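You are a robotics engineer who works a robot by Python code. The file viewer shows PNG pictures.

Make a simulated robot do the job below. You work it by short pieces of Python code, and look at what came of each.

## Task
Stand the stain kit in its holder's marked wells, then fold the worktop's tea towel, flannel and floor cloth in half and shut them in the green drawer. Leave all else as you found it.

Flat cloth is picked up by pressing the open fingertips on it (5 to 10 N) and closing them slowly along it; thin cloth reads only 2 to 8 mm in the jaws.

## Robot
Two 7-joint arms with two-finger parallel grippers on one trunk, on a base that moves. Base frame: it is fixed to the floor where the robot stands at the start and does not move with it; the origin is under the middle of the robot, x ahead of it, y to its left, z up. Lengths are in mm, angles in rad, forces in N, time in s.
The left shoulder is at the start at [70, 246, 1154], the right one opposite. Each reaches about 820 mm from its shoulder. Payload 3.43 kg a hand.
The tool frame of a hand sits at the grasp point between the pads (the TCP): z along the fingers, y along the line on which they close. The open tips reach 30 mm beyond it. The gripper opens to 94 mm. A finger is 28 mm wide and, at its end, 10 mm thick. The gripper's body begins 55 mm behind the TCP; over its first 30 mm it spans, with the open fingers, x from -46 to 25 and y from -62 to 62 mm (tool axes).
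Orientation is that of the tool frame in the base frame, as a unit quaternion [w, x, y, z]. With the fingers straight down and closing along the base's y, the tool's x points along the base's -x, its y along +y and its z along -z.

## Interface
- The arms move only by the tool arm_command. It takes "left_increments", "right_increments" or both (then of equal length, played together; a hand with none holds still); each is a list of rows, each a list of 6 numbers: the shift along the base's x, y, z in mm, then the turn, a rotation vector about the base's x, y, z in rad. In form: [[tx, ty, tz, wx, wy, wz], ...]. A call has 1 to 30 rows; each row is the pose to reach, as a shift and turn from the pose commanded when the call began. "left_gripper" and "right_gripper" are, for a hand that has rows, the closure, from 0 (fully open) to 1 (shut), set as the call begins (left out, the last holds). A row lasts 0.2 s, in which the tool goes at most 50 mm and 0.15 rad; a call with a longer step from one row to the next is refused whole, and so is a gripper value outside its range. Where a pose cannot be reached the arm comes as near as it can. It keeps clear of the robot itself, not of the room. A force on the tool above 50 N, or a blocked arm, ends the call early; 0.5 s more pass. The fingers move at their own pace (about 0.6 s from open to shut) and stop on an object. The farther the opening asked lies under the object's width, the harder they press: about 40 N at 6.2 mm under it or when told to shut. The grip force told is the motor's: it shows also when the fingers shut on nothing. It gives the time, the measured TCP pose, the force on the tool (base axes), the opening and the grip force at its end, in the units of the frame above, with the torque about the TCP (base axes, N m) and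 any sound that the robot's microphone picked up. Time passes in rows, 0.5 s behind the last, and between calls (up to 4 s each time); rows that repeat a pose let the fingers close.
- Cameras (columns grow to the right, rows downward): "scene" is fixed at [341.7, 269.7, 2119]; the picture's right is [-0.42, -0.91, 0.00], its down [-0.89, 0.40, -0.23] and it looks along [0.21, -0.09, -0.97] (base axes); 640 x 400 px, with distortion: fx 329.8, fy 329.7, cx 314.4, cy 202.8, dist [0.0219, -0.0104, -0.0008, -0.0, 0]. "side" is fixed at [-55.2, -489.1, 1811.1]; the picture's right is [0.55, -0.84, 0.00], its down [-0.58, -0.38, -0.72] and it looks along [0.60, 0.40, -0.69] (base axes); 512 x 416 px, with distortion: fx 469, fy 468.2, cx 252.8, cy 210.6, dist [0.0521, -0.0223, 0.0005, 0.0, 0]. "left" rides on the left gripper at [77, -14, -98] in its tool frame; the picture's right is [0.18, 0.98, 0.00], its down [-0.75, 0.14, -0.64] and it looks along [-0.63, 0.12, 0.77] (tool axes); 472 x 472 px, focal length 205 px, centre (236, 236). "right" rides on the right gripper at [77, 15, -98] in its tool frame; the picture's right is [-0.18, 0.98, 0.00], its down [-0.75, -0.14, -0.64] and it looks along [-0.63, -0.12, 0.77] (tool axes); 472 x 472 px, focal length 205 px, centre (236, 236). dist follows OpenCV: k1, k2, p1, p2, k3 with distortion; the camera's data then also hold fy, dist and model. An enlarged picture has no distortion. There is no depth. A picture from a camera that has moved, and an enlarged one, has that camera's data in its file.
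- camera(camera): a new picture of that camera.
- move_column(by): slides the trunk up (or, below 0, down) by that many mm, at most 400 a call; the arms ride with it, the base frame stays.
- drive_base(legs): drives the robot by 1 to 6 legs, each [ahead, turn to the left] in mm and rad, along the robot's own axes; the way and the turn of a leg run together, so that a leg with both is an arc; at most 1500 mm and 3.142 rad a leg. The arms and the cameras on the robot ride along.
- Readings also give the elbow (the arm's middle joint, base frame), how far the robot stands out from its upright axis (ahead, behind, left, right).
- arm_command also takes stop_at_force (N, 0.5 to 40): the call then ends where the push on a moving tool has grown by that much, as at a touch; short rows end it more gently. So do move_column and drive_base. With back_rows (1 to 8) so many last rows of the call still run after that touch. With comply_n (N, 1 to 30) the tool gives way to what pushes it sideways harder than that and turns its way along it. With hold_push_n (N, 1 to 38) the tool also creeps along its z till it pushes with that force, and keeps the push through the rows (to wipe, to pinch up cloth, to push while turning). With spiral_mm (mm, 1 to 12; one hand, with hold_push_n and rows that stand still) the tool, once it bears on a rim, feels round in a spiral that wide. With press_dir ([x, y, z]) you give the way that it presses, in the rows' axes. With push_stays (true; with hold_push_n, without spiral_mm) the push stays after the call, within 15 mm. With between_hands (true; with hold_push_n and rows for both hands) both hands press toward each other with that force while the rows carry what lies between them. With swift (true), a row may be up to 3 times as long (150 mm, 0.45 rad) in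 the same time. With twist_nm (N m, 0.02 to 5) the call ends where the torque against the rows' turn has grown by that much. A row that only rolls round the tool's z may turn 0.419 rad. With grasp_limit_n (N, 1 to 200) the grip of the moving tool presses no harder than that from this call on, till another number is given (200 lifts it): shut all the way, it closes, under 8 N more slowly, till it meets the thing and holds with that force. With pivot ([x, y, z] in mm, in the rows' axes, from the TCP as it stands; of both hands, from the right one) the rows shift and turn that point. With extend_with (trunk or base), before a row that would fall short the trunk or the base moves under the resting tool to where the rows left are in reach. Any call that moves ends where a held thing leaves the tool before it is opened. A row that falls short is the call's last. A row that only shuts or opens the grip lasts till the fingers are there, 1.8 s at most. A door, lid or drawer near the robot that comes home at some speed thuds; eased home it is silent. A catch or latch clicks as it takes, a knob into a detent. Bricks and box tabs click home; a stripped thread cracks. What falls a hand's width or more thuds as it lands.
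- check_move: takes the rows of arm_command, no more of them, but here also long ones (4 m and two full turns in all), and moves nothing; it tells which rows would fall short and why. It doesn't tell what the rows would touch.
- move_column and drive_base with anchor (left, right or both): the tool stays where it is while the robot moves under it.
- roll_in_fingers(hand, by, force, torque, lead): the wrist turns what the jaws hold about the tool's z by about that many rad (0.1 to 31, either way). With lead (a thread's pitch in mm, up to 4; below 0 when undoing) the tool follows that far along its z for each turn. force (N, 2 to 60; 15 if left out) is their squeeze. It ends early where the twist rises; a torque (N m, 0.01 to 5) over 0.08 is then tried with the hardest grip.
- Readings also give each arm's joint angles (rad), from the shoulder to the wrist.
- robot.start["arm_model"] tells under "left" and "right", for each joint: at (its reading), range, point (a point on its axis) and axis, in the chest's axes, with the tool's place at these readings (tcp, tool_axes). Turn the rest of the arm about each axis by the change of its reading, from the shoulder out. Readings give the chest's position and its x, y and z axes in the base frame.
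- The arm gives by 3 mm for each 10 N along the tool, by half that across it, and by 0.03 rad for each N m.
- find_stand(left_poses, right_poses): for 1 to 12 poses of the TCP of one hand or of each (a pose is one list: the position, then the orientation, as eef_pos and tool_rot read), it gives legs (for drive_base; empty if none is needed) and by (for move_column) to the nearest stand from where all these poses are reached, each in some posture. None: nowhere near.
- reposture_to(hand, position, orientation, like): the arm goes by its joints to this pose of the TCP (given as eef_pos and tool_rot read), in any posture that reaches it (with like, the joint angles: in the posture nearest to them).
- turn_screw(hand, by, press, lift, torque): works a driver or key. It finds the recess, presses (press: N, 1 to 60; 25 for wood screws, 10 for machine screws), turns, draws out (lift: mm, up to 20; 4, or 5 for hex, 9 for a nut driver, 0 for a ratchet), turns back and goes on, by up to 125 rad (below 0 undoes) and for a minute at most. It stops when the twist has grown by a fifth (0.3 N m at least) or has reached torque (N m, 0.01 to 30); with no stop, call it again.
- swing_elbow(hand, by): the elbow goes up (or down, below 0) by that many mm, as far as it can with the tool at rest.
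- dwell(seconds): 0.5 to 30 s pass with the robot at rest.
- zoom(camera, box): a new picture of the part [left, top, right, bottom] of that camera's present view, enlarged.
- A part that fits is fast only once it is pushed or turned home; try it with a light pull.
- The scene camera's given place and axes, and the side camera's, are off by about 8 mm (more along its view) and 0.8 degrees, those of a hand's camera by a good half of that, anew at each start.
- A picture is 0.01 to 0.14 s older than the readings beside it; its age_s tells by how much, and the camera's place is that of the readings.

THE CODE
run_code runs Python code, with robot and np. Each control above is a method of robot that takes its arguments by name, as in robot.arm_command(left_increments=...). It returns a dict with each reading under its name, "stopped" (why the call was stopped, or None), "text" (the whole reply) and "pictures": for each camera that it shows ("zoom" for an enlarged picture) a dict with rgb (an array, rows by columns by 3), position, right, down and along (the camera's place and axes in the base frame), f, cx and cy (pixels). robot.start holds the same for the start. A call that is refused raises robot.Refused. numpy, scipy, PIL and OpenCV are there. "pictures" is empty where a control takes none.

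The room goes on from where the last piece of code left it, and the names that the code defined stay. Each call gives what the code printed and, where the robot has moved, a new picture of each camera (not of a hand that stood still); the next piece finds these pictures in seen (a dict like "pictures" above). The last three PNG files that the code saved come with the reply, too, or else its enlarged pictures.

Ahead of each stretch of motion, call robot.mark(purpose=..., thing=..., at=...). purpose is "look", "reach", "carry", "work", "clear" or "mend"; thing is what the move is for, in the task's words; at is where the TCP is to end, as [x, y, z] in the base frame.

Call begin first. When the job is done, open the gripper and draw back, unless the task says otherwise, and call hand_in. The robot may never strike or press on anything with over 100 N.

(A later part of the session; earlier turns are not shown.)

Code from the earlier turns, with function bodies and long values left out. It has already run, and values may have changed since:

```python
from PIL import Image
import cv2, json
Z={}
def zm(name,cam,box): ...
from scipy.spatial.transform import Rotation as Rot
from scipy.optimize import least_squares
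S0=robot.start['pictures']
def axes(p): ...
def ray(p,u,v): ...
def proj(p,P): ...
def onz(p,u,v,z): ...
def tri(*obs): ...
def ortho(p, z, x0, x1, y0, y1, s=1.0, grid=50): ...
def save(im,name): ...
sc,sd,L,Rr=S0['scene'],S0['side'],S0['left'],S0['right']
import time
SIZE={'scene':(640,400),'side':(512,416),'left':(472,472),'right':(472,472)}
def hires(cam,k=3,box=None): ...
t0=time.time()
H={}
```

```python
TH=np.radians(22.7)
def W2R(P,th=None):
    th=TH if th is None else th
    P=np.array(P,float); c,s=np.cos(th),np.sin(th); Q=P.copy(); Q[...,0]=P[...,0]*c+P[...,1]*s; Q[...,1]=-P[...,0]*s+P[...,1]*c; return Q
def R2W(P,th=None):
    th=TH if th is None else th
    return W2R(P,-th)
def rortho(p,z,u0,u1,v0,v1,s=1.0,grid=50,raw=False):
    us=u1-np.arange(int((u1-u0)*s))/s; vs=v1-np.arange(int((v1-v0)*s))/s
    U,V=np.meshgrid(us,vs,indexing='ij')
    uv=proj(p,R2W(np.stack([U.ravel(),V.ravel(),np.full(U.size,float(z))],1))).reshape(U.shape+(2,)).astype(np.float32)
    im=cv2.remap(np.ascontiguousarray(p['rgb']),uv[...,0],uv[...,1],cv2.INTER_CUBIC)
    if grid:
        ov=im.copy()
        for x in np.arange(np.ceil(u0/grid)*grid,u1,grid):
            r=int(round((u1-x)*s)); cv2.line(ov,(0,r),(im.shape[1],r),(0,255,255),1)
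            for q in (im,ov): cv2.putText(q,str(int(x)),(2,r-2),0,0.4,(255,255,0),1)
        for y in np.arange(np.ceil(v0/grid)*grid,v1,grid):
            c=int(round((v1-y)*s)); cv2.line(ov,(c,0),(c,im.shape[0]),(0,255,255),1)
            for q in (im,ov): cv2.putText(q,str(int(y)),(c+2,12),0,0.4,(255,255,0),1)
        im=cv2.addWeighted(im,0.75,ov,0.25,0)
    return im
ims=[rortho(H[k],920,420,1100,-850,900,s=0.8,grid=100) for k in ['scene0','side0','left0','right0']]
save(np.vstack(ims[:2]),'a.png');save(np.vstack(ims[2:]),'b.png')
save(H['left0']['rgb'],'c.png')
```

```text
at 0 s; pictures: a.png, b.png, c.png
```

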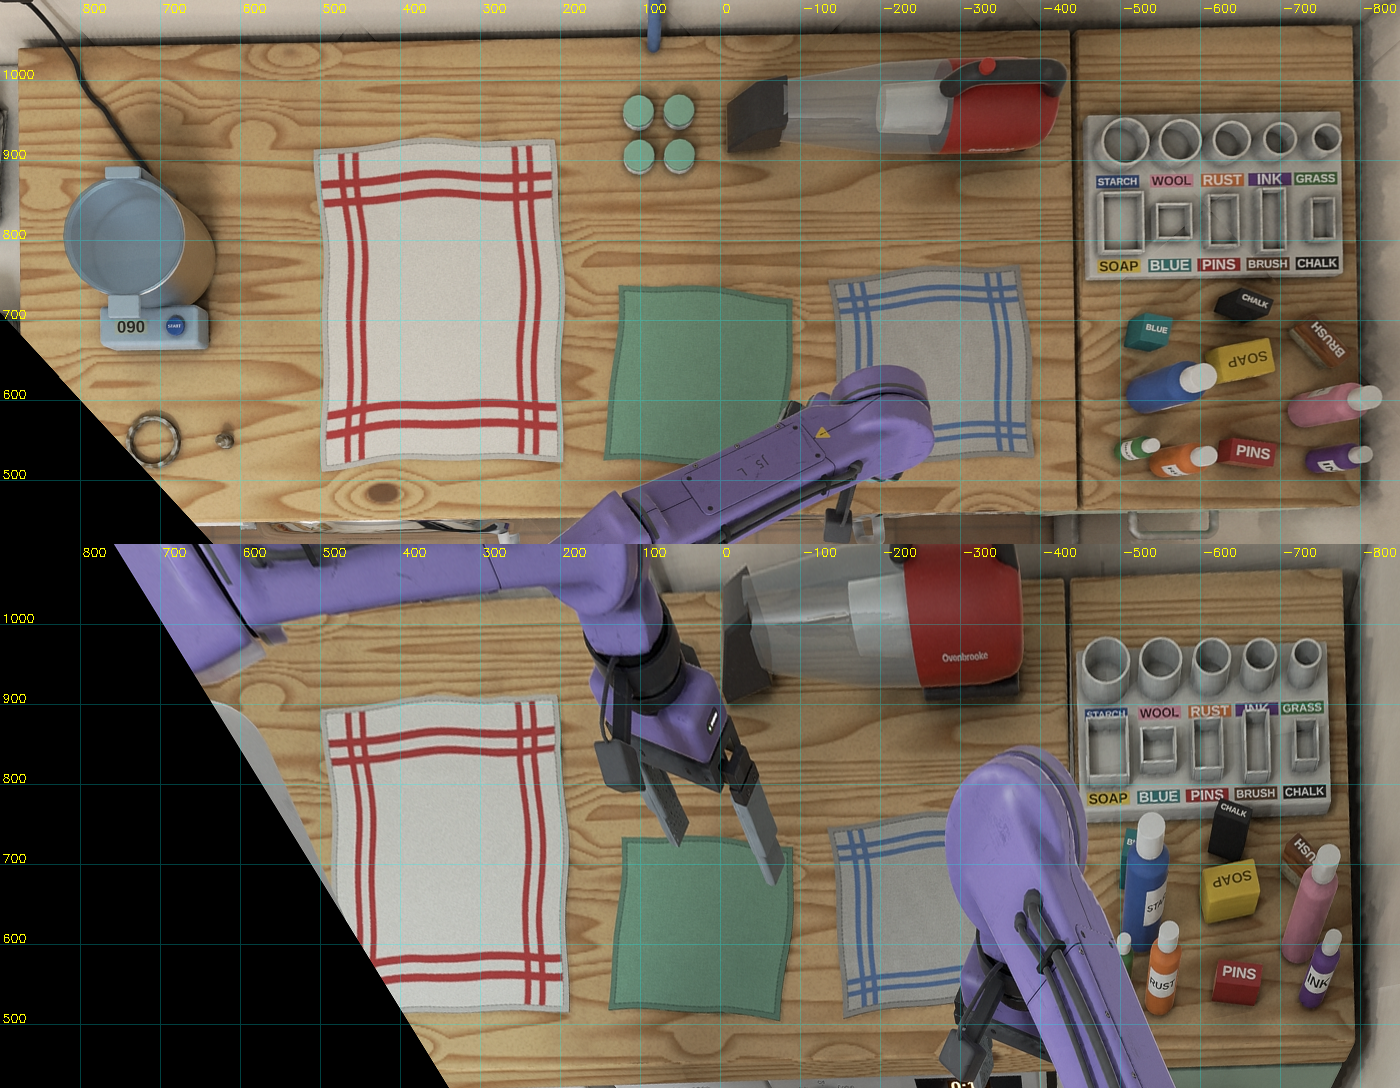

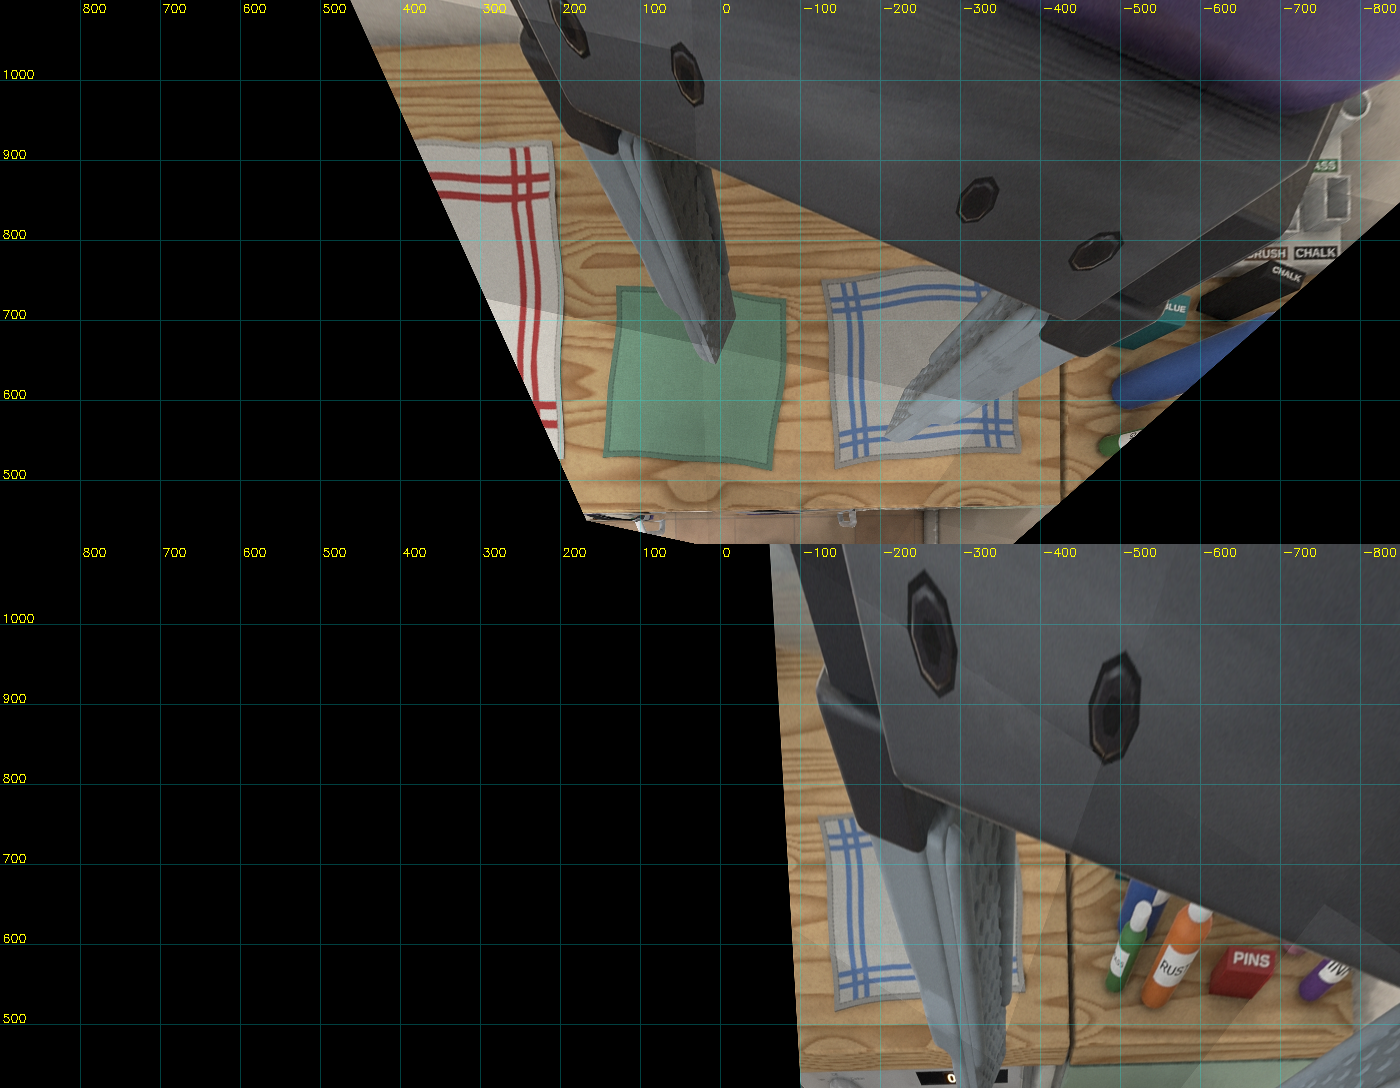

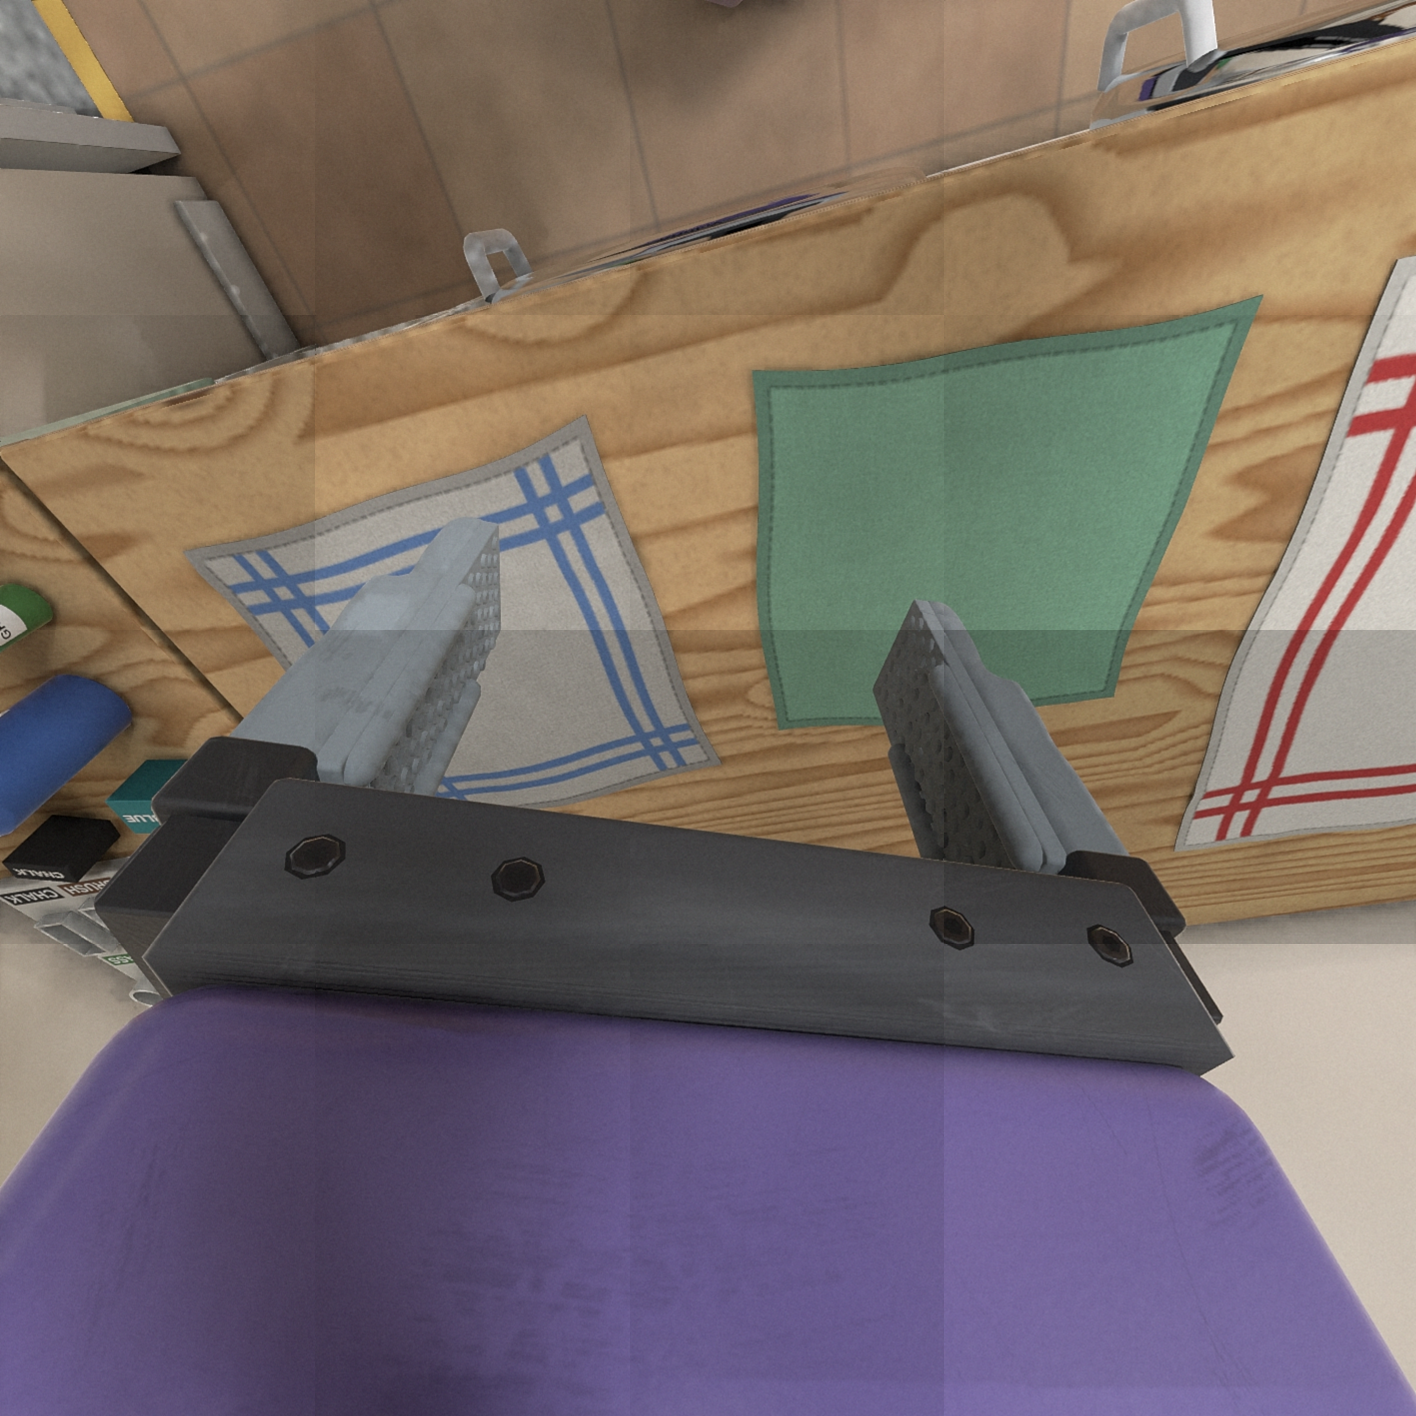

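```python
def prep(im):
    g=cv2.cvtColor(im,cv2.COLOR_RGB2GRAY).astype(np.float32)
    g=np.log(g+10)
    return cv2.GaussianBlur(g,(0,0),0.9)-cv2.GaussianBlur(g,(0,0),6)
def planemask(im,cloth=True):
    hsv=cv2.cvtColor(cv2.GaussianBlur(im,(0,0),1),cv2.COLOR_RGB2HSV)
    h,s,v=hsv[...,0].astype(int),hsv[...,1].astype(int),hsv[...,2].astype(int)
    wood=(h>=10)&(h<=23)&(s>75)&(s<200)&(v>55)
    return wood
def match_plane(pa,pb,z,box,s=1.0,half=20,search=25,step=20,thr=0.75,extra=None,minfrac=0.97):
    u0,u1,v0,v1=box
    A=rortho(pa,z,*box,s=s,grid=0); B=rortho(pb,z,*box,s=s,grid=0)
    ma,mb=planemask(A),planemask(B)
    if extra is not None:
        for (a0,a1,b0,b1) in extra:
            sl=(slice(max(0,int((u1-a1)*s)),max(0,int((u1-a0)*s))),slice(max(0,int((v1-b1)*s)),max(0,int((v1-b0)*s))))
            ma[sl]=A[sl].sum(2)>0; mb[sl]=B[sl].sum(2)>0
    a,b=prep(A),prep(B); out=[]
    h=int(half*s); se=int(search*s)
    for r in range(h+se,a.shape[0]-h-se,int(step*s)):
        for c in range(h+se,a.shape[1]-h-se,int(step*s)):
            if ma[r-h:r+h+1,c-h:c+h+1].mean()<minfrac: continue
            t=a[r-h:r+h+1,c-h:c+h+1]
            gy,gx=np.gradient(t); G=np.array([[ (gx*gx).mean(),(gx*gy).mean()],[(gx*gy).mean(),(gy*gy).mean()]]); ev=np.linalg.eigvalsh(G)
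            if ev[0]<0.06*ev[1]: continue
            res=cv2.matchTemplate(b[r-h-se:r+h+se+1,c-h-se:c+h+se+1],t,cv2.TM_CCOEFF_NORMED)
            i,j=np.unravel_index(res.argmax(),res.shape)
            if res[i,j]<thr or i in(0,2*se) or j in (0,2*se): continue
            if mb[r+i-se-h:r+i-se+h+1,c+j-se-h:c+j-se+h+1].mean()<minfrac-0.05: continue
            q=res[i-1:i+2,j-1:j+2].astype(float)
            g=np.array([(q[2,1]-q[0,1])/2,(q[1,2]-q[1,0])/2]); Hh=np.array([[q[2,1]+q[0,1]-2*q[1,1],(q[2,2]+q[0,0]-q[0,2]-q[2,0])/4],[0,q[1,2]+q[1,0]-2*q[1,1]]]);Hh[1,0]=Hh[0,1]
            try: d=-np.linalg.solve(Hh,g)
            except: continue
            if np.abs(d).max()>1.5: continue
            Pa=R2W([u1-r/s,v1-c/s,z]); Pb=R2W([u1-(r+i-se+d[0])/s,v1-(c+j-se+d[1])/s,z])
            out.append(np.r_[proj(pa,Pa)[0],proj(pb,Pb)[0],W2R(Pa)[:2],W2R(Pb-Pa)[:2],res[i,j]])
    return np.array(out).reshape(-1,9)
box=(440,1090,-820,600)
cl=[(500,930,190,520),(505,750,-100,150),(510,770,-400,-130)]
M={}
for k in ['side0','left0','right0']:
    m=match_plane(H['scene0'],H[k],920,box,extra=cl,half=18,step=15); M['scene0',k]=m
    print(k,len(m),np.median(m[:,6:8],0))
import matplotlib; matplotlib.use('Agg'); import matplotlib.pyplot as plt
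fig,ax=plt.subplots(3,1,figsize=(12,14))
for a,k in zip(ax,['side0','left0','right0']):
    m=M['scene0',k]; a.quiver(-m[:,5],m[:,4],-m[:,7],m[:,6],angles='xy',scale_units='xy',scale=1); a.set_aspect('equal'); a.set_xlim(-600,820);a.set_ylim(440,1090)
plt.tight_layout();plt.savefig('a.png',dpi=70);plt.close()
```

```text
side0 689 [-9.4 -4.9]
left0 370 [0.3 3.3]
right0 87 [11.4 10.9]
Traceback (most recent call last):
  File "code8", line 45, in <module>
    import matplotlib; matplotlib.use('Agg'); import matplotlib.pyplot as plt
    ^^^^^^^^^^^^^^^^^
ModuleNotFoundError: No module named 'matplotlib'
at 0 s; pictures: none, as the robot has not moved
```

```python
def crop(p,box,k=1.0,ticks=50,pts=None,lines=None):
    l,t,r,b=[int(x) for x in box]
    Mx=np.array([[k,0,-l*k],[0,k,-t*k]],float)
    im=cv2.warpAffine(np.ascontiguousarray(p['rgb']),Mx,(int((r-l)*k),int((b-t)*k)),flags=cv2.INTER_CUBIC)
    if ticks:
        for x in range(-(-l//ticks)*ticks,r,ticks):
            cv2.line(im,(int((x-l)*k),0),(int((x-l)*k),8),(255,255,0),1); cv2.putText(im,str(x),(int((x-l)*k)+2,20),0,0.4,(255,255,0),1)
        for y in range(-(-t//ticks)*ticks,b,ticks):
            cv2.line(im,(0,int((y-t)*k)),(8,int((y-t)*k)),(255,255,0),1); cv2.putText(im,str(y),(10,int((y-t)*k)+4),0,0.4,(255,255,0),1)
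    if pts is not None:
        for q in np.atleast_2d(pts):
            cv2.circle(im,(int((q[0]-l)*k*16),int((q[1]-t)*k*16)),40,(255,0,0),1,cv2.LINE_AA,4)
    if lines is not None:
        for ln in lines:
            col=(255,0,0)
            if isinstance(ln,tuple): ln,col=ln
            q=((np.array(ln)-[l,t])*k*16).astype(np.int32)
            cv2.polylines(im,[q],False,col,1,cv2.LINE_AA,4)
    return im
def quatR(q): return Rot.from_quat([q[1],q[2],q[3],q[0]]).as_matrix()
def Rquat(R):
    q=Rot.from_matrix(R).as_quat(); return np.array([q[3],q[0],q[1],q[2]])
st=robot.start
NOM={}
for h in ['left','right']:
    Rt=quatR(st[h+'_tool_rot']); p=S0[h]
    NOM[h]=(Rt.T@(p['position']-st[h+'_eef_pos']), axes(p)@Rt)
    print(h,np.round(NOM[h][0],2).tolist(),np.round(NOM[h][1],4).tolist())
print(repr(st['left_tool_rot']),st['left_tool_rot'].tolist() if hasattr(st['left_tool_rot'],'tolist') else '')
def fingerlines(gap):
    out=[]
    for s in(-1,1):
        y=s*gap/2
        out.append(np.array([[14,y,-40],[14,y,30],[-14,y,30],[-14,y,-40]]))
        out.append(np.array([[14,y,30],[14,y+s*10,30],[14,y+s*10,10]]))
    out.append(np.array([[25,-62,-55],[25,62,-55],[25,62,-85],[25,-62,-85],[25,-62,-55]]))
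    return out
for h,n in [('left','a.png'),('right','b.png')]:
    p=H[h+'0'];Rt=quatR(st[h+'_tool_rot'])
    ls=[proj(p,l@Rt.T+st[h+'_eef_pos']) for l in fingerlines(94)]
    save(crop(p,[50,450,1400,1200],1.1,ticks=100,lines=ls),n)
```

```text
left [76.8, -14.4, -99.1] [[0.1848, 0.9828, -0.0006], [-0.7529, 0.1412, -0.6428], [-0.6317, 0.1192, 0.766]]
right [76.97, 14.35, -98.93] [[-0.1848, 0.9828, 0.0009], [-0.7533, -0.141, -0.6424], [-0.6312, -0.1194, 0.7664]]
[0.0, 0.0, 1.0, 0.0]
at 0 s; pictures: a.png, b.png
```

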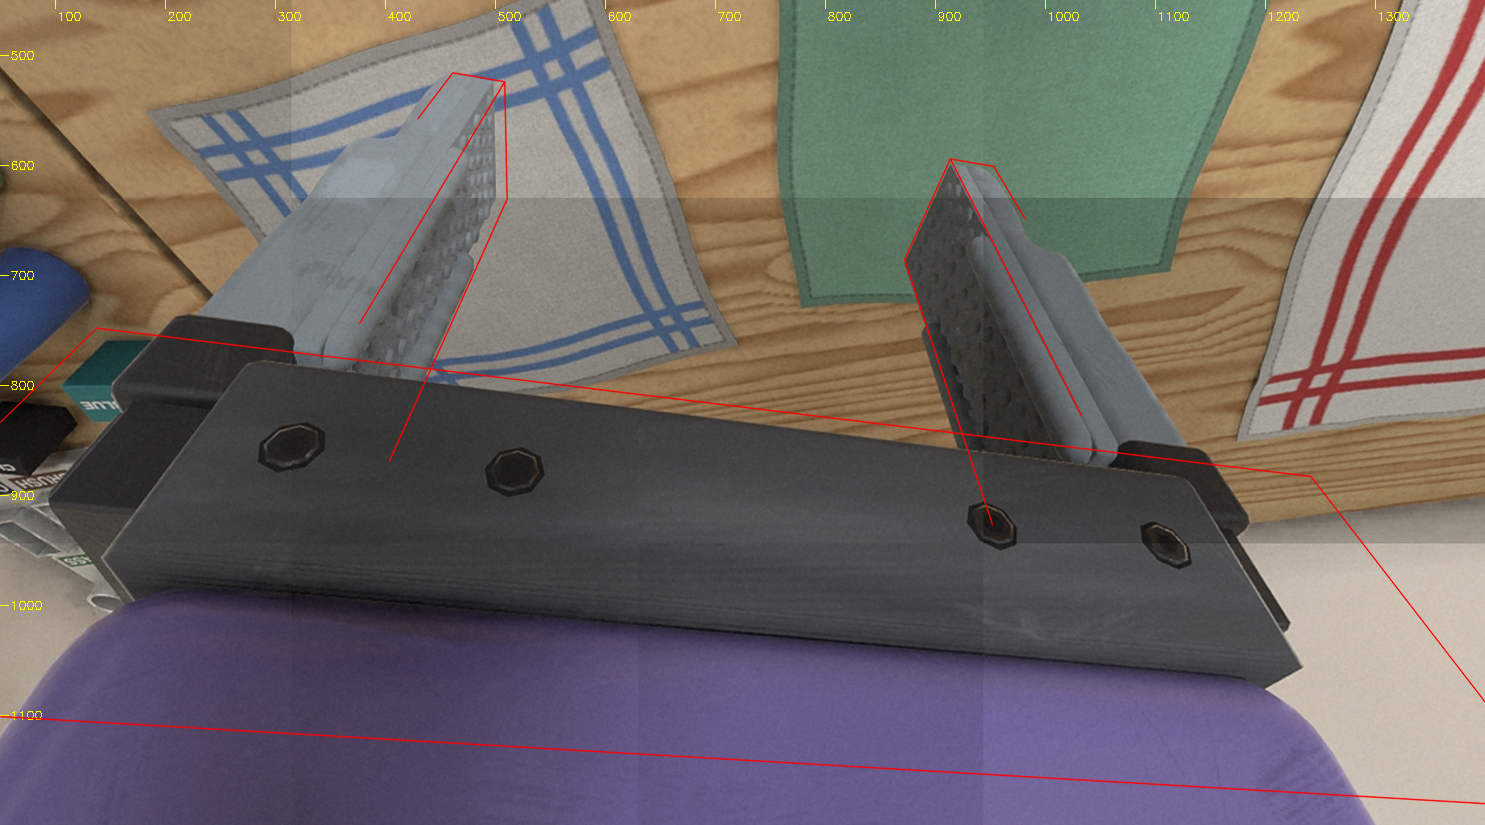

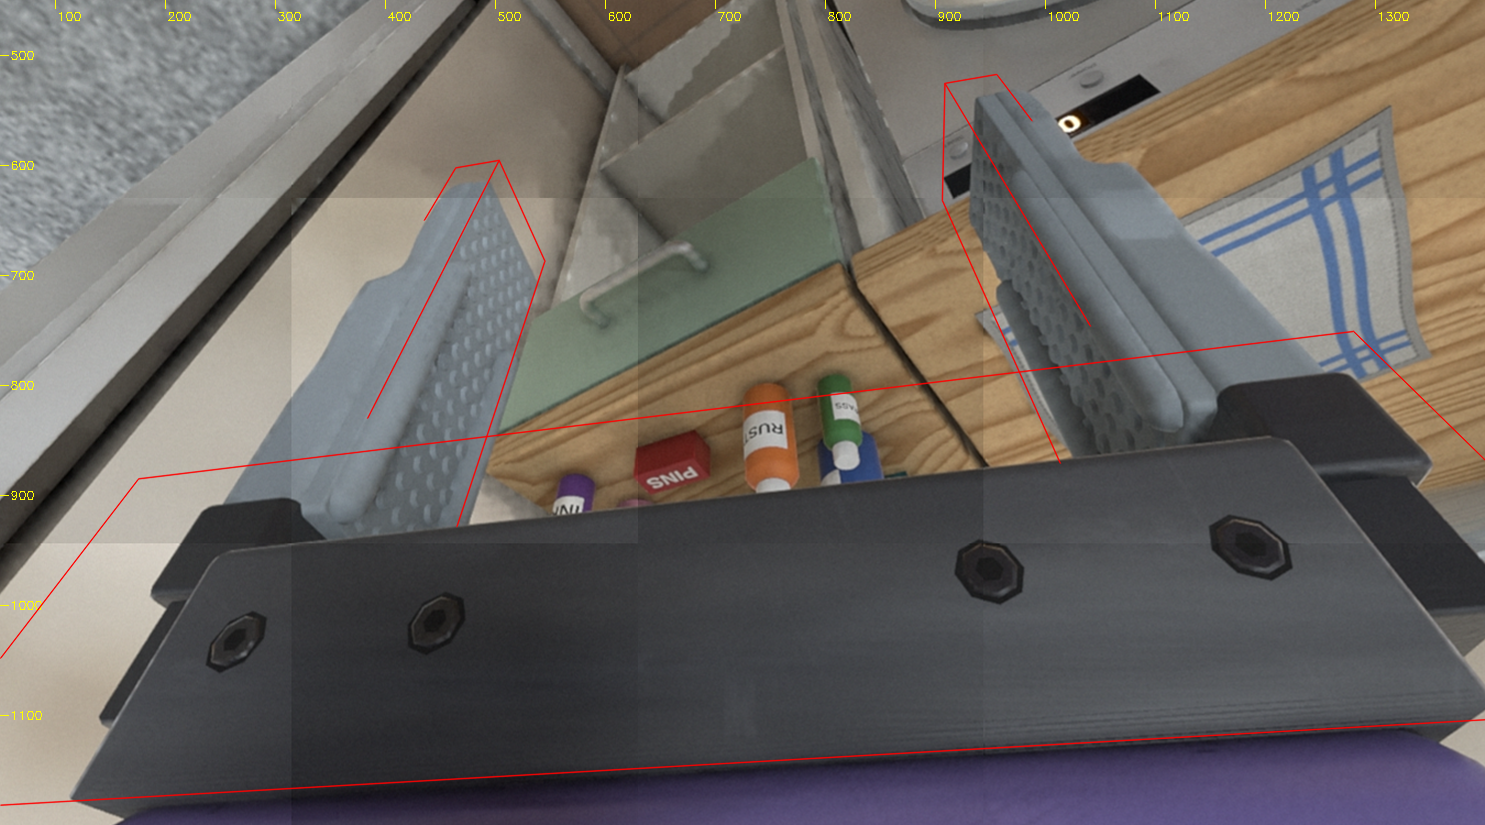

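```python
LM={'left':dict(tipA=(498,524),tipAf=(499,630),tipB=(915,601),tipBf=(873,690),s1=(315,856),s2=(518,878),s3=(951,927),s4=(1109,945),cA=(143,957),cB=(1233,1056),eA=(275,781),eB=(1132,886)),
    'right':dict(tipA=(495,617),tipAf=(537,708),tipB=(937,540),tipBf=(932,650),s1=(265,1033),s2=(447,1016),s3=(949,969),s4=(1186,947),cA=(116,1175),cB=(1407,1086),eA=(246,954),eB=(1222,849))}
def sheet(p,pts,half=40,k=4,ncol=4):
    tiles=[]
    for n,q in pts.items():
        x,y=int(round(q[0])),int(round(q[1]))
        im=crop(p,[x-half,y-half,x+half,y+half],k,ticks=20,pts=[q]).copy()
        cv2.putText(im,str(n),(half*k*2-70,half*k*2-8),0,0.5,(0,255,0),1)
        tiles.append(im)
    while len(tiles)%ncol: tiles.append(np.zeros_like(tiles[0]))
    return np.vstack([np.hstack(tiles[i:i+ncol]) for i in range(0,len(tiles),ncol)])
def bright(p,g=0.7):
    q=dict(p); q['rgb']=(255*(p['rgb']/255.)**g).astype(np.uint8); return q
save(sheet(bright(H['left0']),LM['left']),'a.png');save(sheet(bright(H['right0']),LM['right']),'b.png')
```

```text
at 0 s; pictures: a.png, b.png
```

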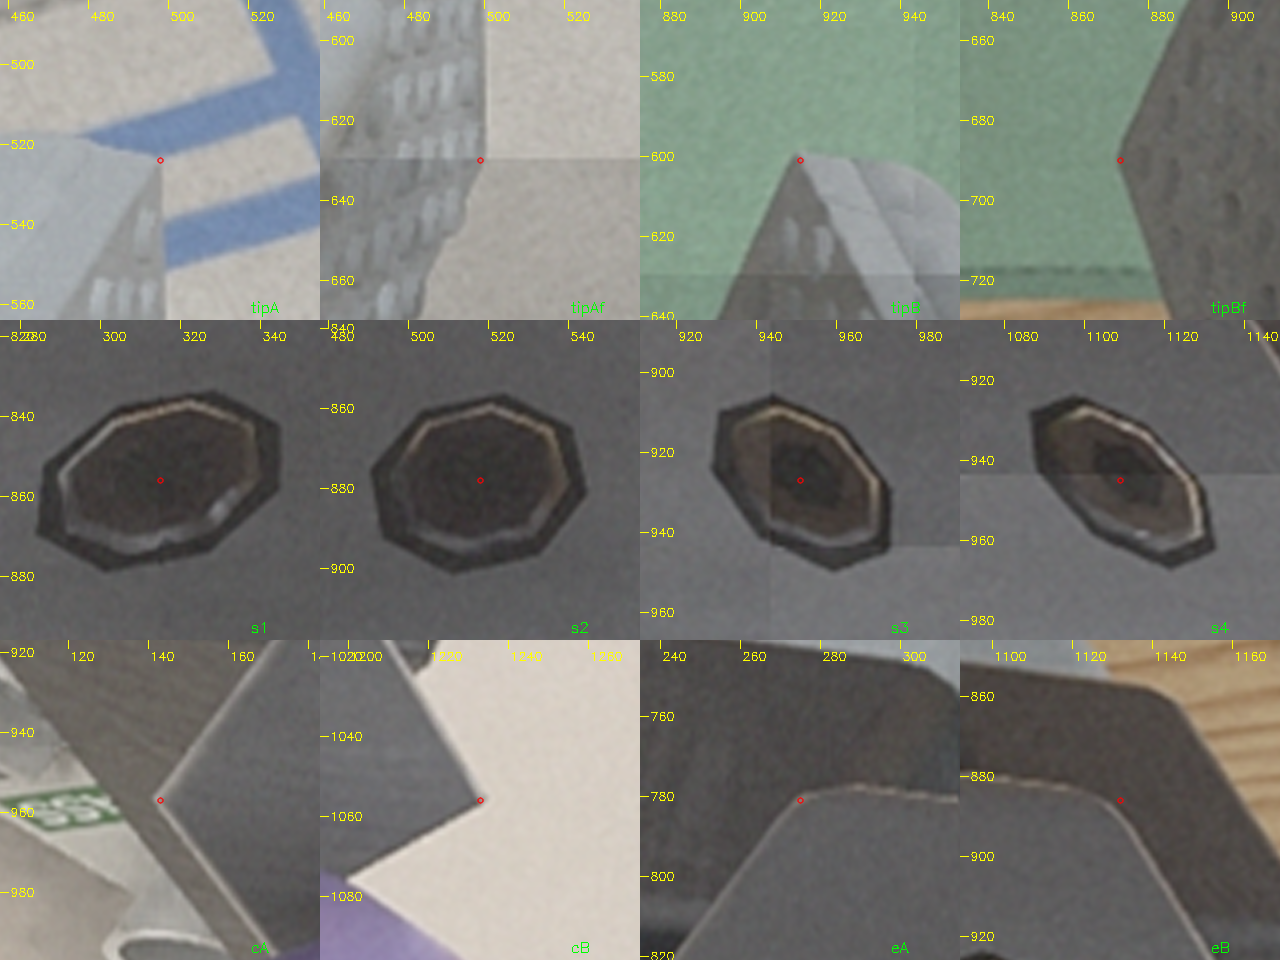

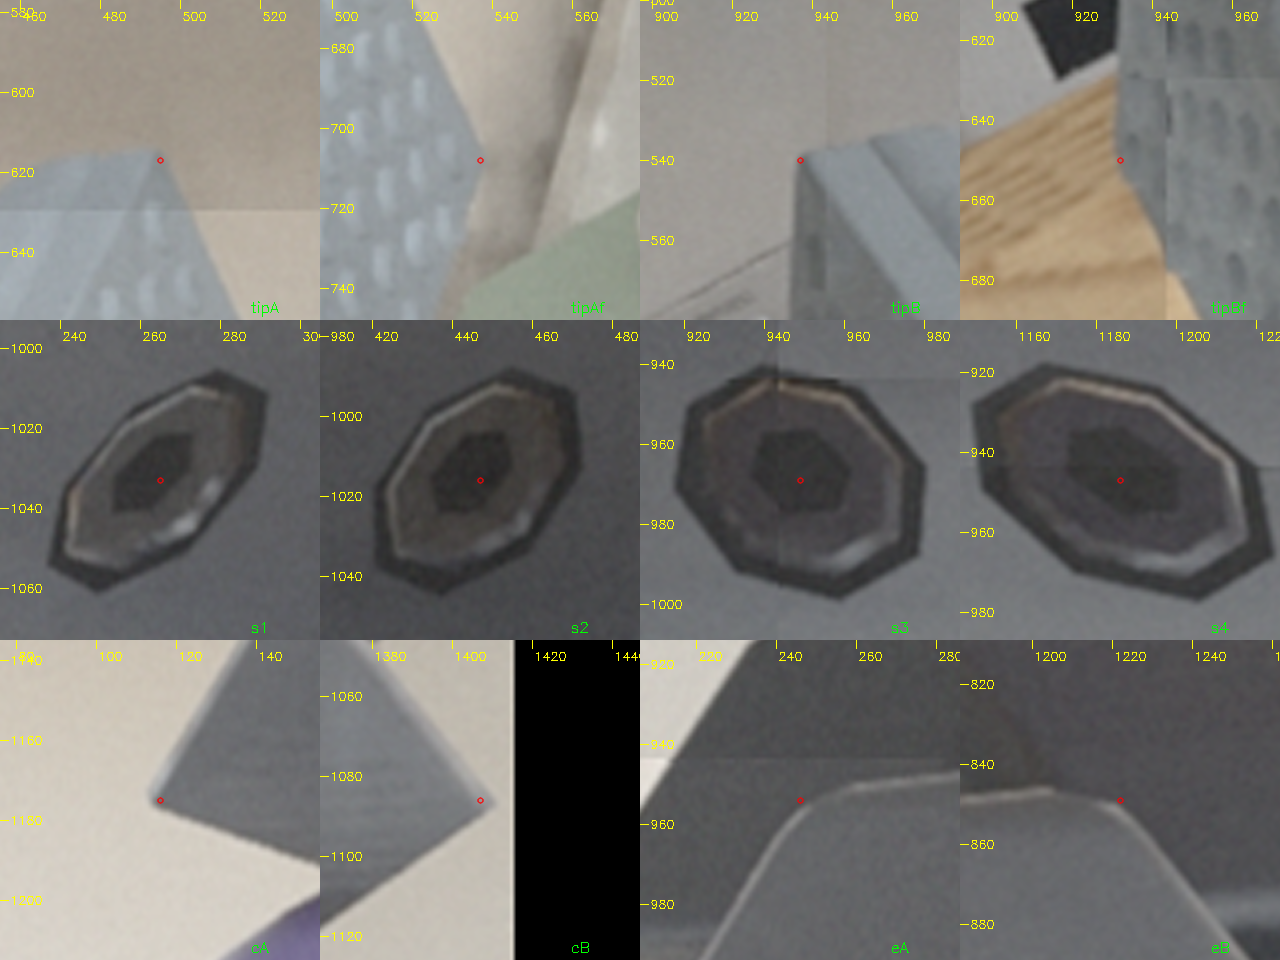

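```python
LM={'left':dict(tipA=(498.5,523),tipAf=(500.5,629),tipB=(914.5,599),tipBf=(872.5,688.5),s1=(314.7,856.3),s2=(517.7,878.8),s3=(951.5,927.7),s4=(1109.7,945.3),cA=(141.5,956.5),cB=(1233.5,1056),eA=(274.5,780.5),eB=(1131,886)),
    'right':dict(tipA=(494,614),tipAf=(538.5,705),tipB=(936.5,538),tipBf=(931,648),s1=(264.3,1033.3),s2=(446.5,1016.3),s3=(949,969.5),s4=(1186.5,947.5),cA=(113,1175),cB=(1410.5,1086.5),eA=(246.5,954.5),eB=(1222,849.5))}
def corr(p,d,e=None):
    q=dict(p); A=axes(p)
    pos=np.array(p['position'],float)+A.T@d[:3]
    A=Rot.from_rotvec(d[3:]*1e-3).as_matrix().T@A
    if e is not None:
        pos=pos+e[:3]; A=A@Rot.from_rotvec(e[3:]*1e-3).as_matrix().T
    q['position']=pos; q['right'],q['down'],q['along']=A; return q
def rays(p,uv):
    d=np.c_[(uv[:,0]-p['cx'])/p['f'],(uv[:,1]-p['cy'])/p['f'],np.ones(len(uv))]@axes(p); return d
def onzN(p,uv,z):
    d=rays(p,np.atleast_2d(np.array(uv,float))); return p['position']+d*((z-p['position'][2])/d[:,2])[:,None]
def toolcam(h):
    return dict(position=NOM[h][0],right=NOM[h][1][0],down=NOM[h][1][1],along=NOM[h][1][2],f=615.6,cx=708.2,cy=708.2)
def lmpts(g):
    w,xs,a,b,zs,xc,yc,zc,xe,ye,ze,tz,gy=g
    return dict(tipA=(w,-gy,tz),tipAf=(-w,-gy,tz),tipB=(w,gy,tz),tipBf=(-w,gy,tz),s1=(xs,-a,zs),s2=(xs,-b,zs),s3=(xs,b,zs),s4=(xs,a,zs),cA=(xc,-yc,zc),cB=(xc,yc,zc),eA=(xe,-ye,ze),eB=(xe,ye,ze))
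G0=np.array([13.5,22,42,22,-60,22,50,-75,21,48,-55,30,47.])
GS=np.array([1,5,5,5,5,5,5,5,5,5,5,0.4,0.2])
CAMS=['scene','side','left','right']
def BA(M,views,verbose=True,perview=(),extra=None,nextra=0,x0=None,maxn=150):
    pv=list(perview)
    rs=np.random.RandomState(0)
    Ms={k:(m if len(m)<=maxn else m[rs.choice(len(m),maxn,replace=False)]) for k,m in M.items() if len(m)}
    def unpack(x):
        D={c:x[6*i:6*i+6] for i,c in enumerate(CAMS)}
        z=920+x[24]; g=G0+x[25:38]
        E={v:x[38+6*i:44+6*i] for i,v in enumerate(pv)}
        return D,z,g,E,x[38+6*len(pv):]
    def res(x,det=False):
        D,z,g,E,xe=unpack(x); r={}
        P={v:corr(views[v],D[views[v]['cam']],E.get(v)) for v in views}
        for (a,b),m in Ms.items():
            dd=(onzN(P[a],m[:,:2],z)-onzN(P[b],m[:,2:4],z))[:,:2]
            n=np.linalg.norm(dd,axis=1,keepdims=True)/0.6
            r[a,b]=(dd/0.6*np.sqrt(np.log1p(n*n))/np.maximum(n,1e-9)).ravel()*0.5 if not det else dd
        lp=lmpts(g)
        for h in ['left','right']:
            c=corr(toolcam(h),D[h]); r['lm',h]=(proj(c,[lp[k] for k in LM[h]])-np.array(list(LM[h].values()))).ravel()/0.7
        r['prior']=np.r_[D['scene']/[5,5,9,8,8,8],D['side']/[5,5,9,8,8,8],D['left']/[3,3,5,5,5,5],D['right']/[3,3,5,5,5,5],(g-G0)/GS]
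        for v in pv: r['pv',v]=E[v]/views[v].get('sig',np.array([.5,.5,.5,1.2,1.2,1.2]))
        if extra: r['extra']=extra(P,z,xe,D)
        return r if det else np.concatenate(list(r.values()))
    n=38+6*len(pv)+nextra
    x=np.zeros(n)
    if x0 is not None: x[:min(n,len(x0))]=x0[:n]
    s=least_squares(res,x,x_scale=1.0,max_nfev=60)
    D,z,g,E,xe=unpack(s.x)
    sd=np.sqrt(np.diag(np.linalg.pinv(s.jac.T@s.jac)))
    if verbose:
        for i,c in enumerate(CAMS): print(c,D[c],'+-',sd[6*i:6*i+6])
        print('z',round(z,2),'+-',round(sd[24],2),'g',g)
        for v in pv: print(v,E[v])
        for k,v in res(s.x,True).items():
            if k in Ms: print(k,len(v),'median err mm',round(float(np.median(np.linalg.norm(v,axis=1))),2))
            elif k[0]=='lm': print(k,'rms px',round(float(np.sqrt((v**2).mean())*0.7),2))
            elif k=='extra': print(k,v)
    return dict(D=D,z=z,g=g,E=E,x=s.x,xe=xe)
# first pass with coarse init
def initBA():
    def res(x):
        D={c:x[6*i:6*i+6] for i,c in enumerate(CAMS)}; r=[]
        for (a,b),m in M.items():
            r.append((onzN(corr(H[a],D[H[a]['cam']]),m[:,:2],920+x[24])-onzN(corr(H[b],D[H[b]['cam']]),m[:,2:4],920+x[24]))[:,:2].ravel())
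        r.append(x[:24]/5); return np.concatenate(r)
    return least_squares(res,np.zeros(25),loss='soft_l1').x
x0=initBA()
CAL=BA(M,H,x0=x0)
```

```text
scene [ 0.2  1.3 15.5 -2.5 -8.6 -8.5] +- [2.2 2.9 1.8 2.4 1.9 0.8]
side [-1.7  5.5  6.9  4.2 -3.8  6.4] +- [1.8 1.4 1.8 1.  1.3 0.7]
left [ 0.6  0.4  3.7  7.4  3.1 -5.9] +- [0.1 0.3 0.7 1.3 1.  0.6]
right [-2.6 -4.4 11.5  7.5  5.2  1.8] +- [0.1 0.3 0.6 1.1 0.9 0.5]
z 909.31 +- 0.94 g [ 13.4  23.8  38.9  21.3 -63.   23.2  46.6 -72.8  23.   46.8 -54.3  29.8  47.1]
('scene0', 'side0') 150 median err mm 0.64
('scene0', 'left0') 150 median err mm 0.57
('scene0', 'right0') 87 median err mm 0.94
('lm', 'left') rms px 0.47
('lm', 'right') rms px 0.61
at 0 s; pictures: none, as the robot has not moved
```

```python
def C(v):
    p=H[v] if isinstance(v,str) else v
    return corr(p,CAL['D'][p['cam']],CAL['E'].get(v) if isinstance(v,str) else None)
M={}
for a,b in [('scene0','side0'),('scene0','left0'),('scene0','right0'),('side0','left0'),('side0','right0')]:
    m=match_plane(C(a),C(b),CAL['z'],(430,1090,-820,700),half=14,search=6,step=10,thr=0.8); M[a,b]=m
    print(a,b,len(m))
CAL=BA(M,H,x0=CAL['x'],maxn=250)
for (a,b),m in M.items():
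    X=np.array([tri((C(a),*r[:2]),(C(b),*r[2:4]))[0] for r in m]); Q=W2R(X)
    for lo,hi in [(-800,-430),(-430,-100),(-100,200),(200,700)]:
        s=(Q[:,1]>lo)&(Q[:,1]<hi)
        if s.sum(): print(a,b,lo,hi,s.sum(),round(np.median(Q[s,2]),1),round(np.std(Q[s,2]),1))
```

```text
scene0 side0 689
scene0 left0 312
scene0 right0 198
side0 left0 348
side0 right0 158
scene [  1.6   1.3  14.8  -2.5 -10.1  -8.9] +- [1.  1.3 1.  1.1 0.8 0.5]
side [-1.1  6.1  5.6  4.3 -4.2  6.4] +- [0.8 0.6 0.8 0.4 0.6 0.4]
left [ 0.5  0.5  3.8  8.1  4.1 -6.2] +- [0.1 0.3 0.7 0.6 0.6 0.4]
right [-2.5 -4.2 11.5  8.9  4.4  1.8] +- [0.1 0.3 0.6 0.5 0.5 0.4]
z 907.85 +- 0.75 g [ 13.4  23.5  39.   21.4 -62.9  23.   46.7 -72.8  22.8  46.9 -54.3  29.8  47.1]
('scene0', 'side0') 250 median err mm 0.18
('scene0', 'left0') 250 median err mm 0.19
('scene0', 'right0') 198 median err mm 0.28
('side0', 'left0') 250 median err mm 0.15
('side0', 'right0') 158 median err mm 0.4
('lm', 'left') rms px 0.5
('lm', 'right') rms px 0.65
scene0 side0 -800 -430 144 907.9 0.9
scene0 side0 -430 -100 196 907.8 0.2
scene0 side0 -100 200 169 907.9 0.3
scene0 side0 200 700 180 907.8 0.2
scene0 left0 -800 -430 34 907.7 0.8
scene0 left0 -430 -100 125 907.7 0.6
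scene0 left0 -100 200 146 907.8 0.5
scene0 left0 200 700 7 908.0 0.5
scene0 right0 -800 -430 107 907.8 0.3
scene0 right0 -430 -100 91 907.8 0.9
side0 left0 -430 -100 97 907.9 0.5
side0 left0 -100 200 235 907.8 0.9
side0 left0 200 700 16 907.7 1.1
side0 right0 -800 -430 65 907.9 1.6
side0 right0 -430 -100 93 907.8 4.3
at 0 s; pictures: none, as the robot has not moved
```

```python
ZT=CAL['z']
H['sceneK']=hires('scene',6,[305,10,470,165])
H['sideK']=hires('side',6,[315,130,475,300])
save(rortho(C('scene0'),ZT,400,1100,-850,900,s=0.9,grid=100),'a.png')
save(np.hstack([rortho(C(k),0,-700,700,-1100,300,s=0.55,grid=100) for k in ['scene0','right0']]),'b.png')
save(np.hstack([rortho(C(k),ZT,440,1080,-800,-420,s=2,grid=50) for k in ['sceneK','sideK']]),'c.png')
```

```text
at 0 s; pictures: a.png, b.png, c.png
```

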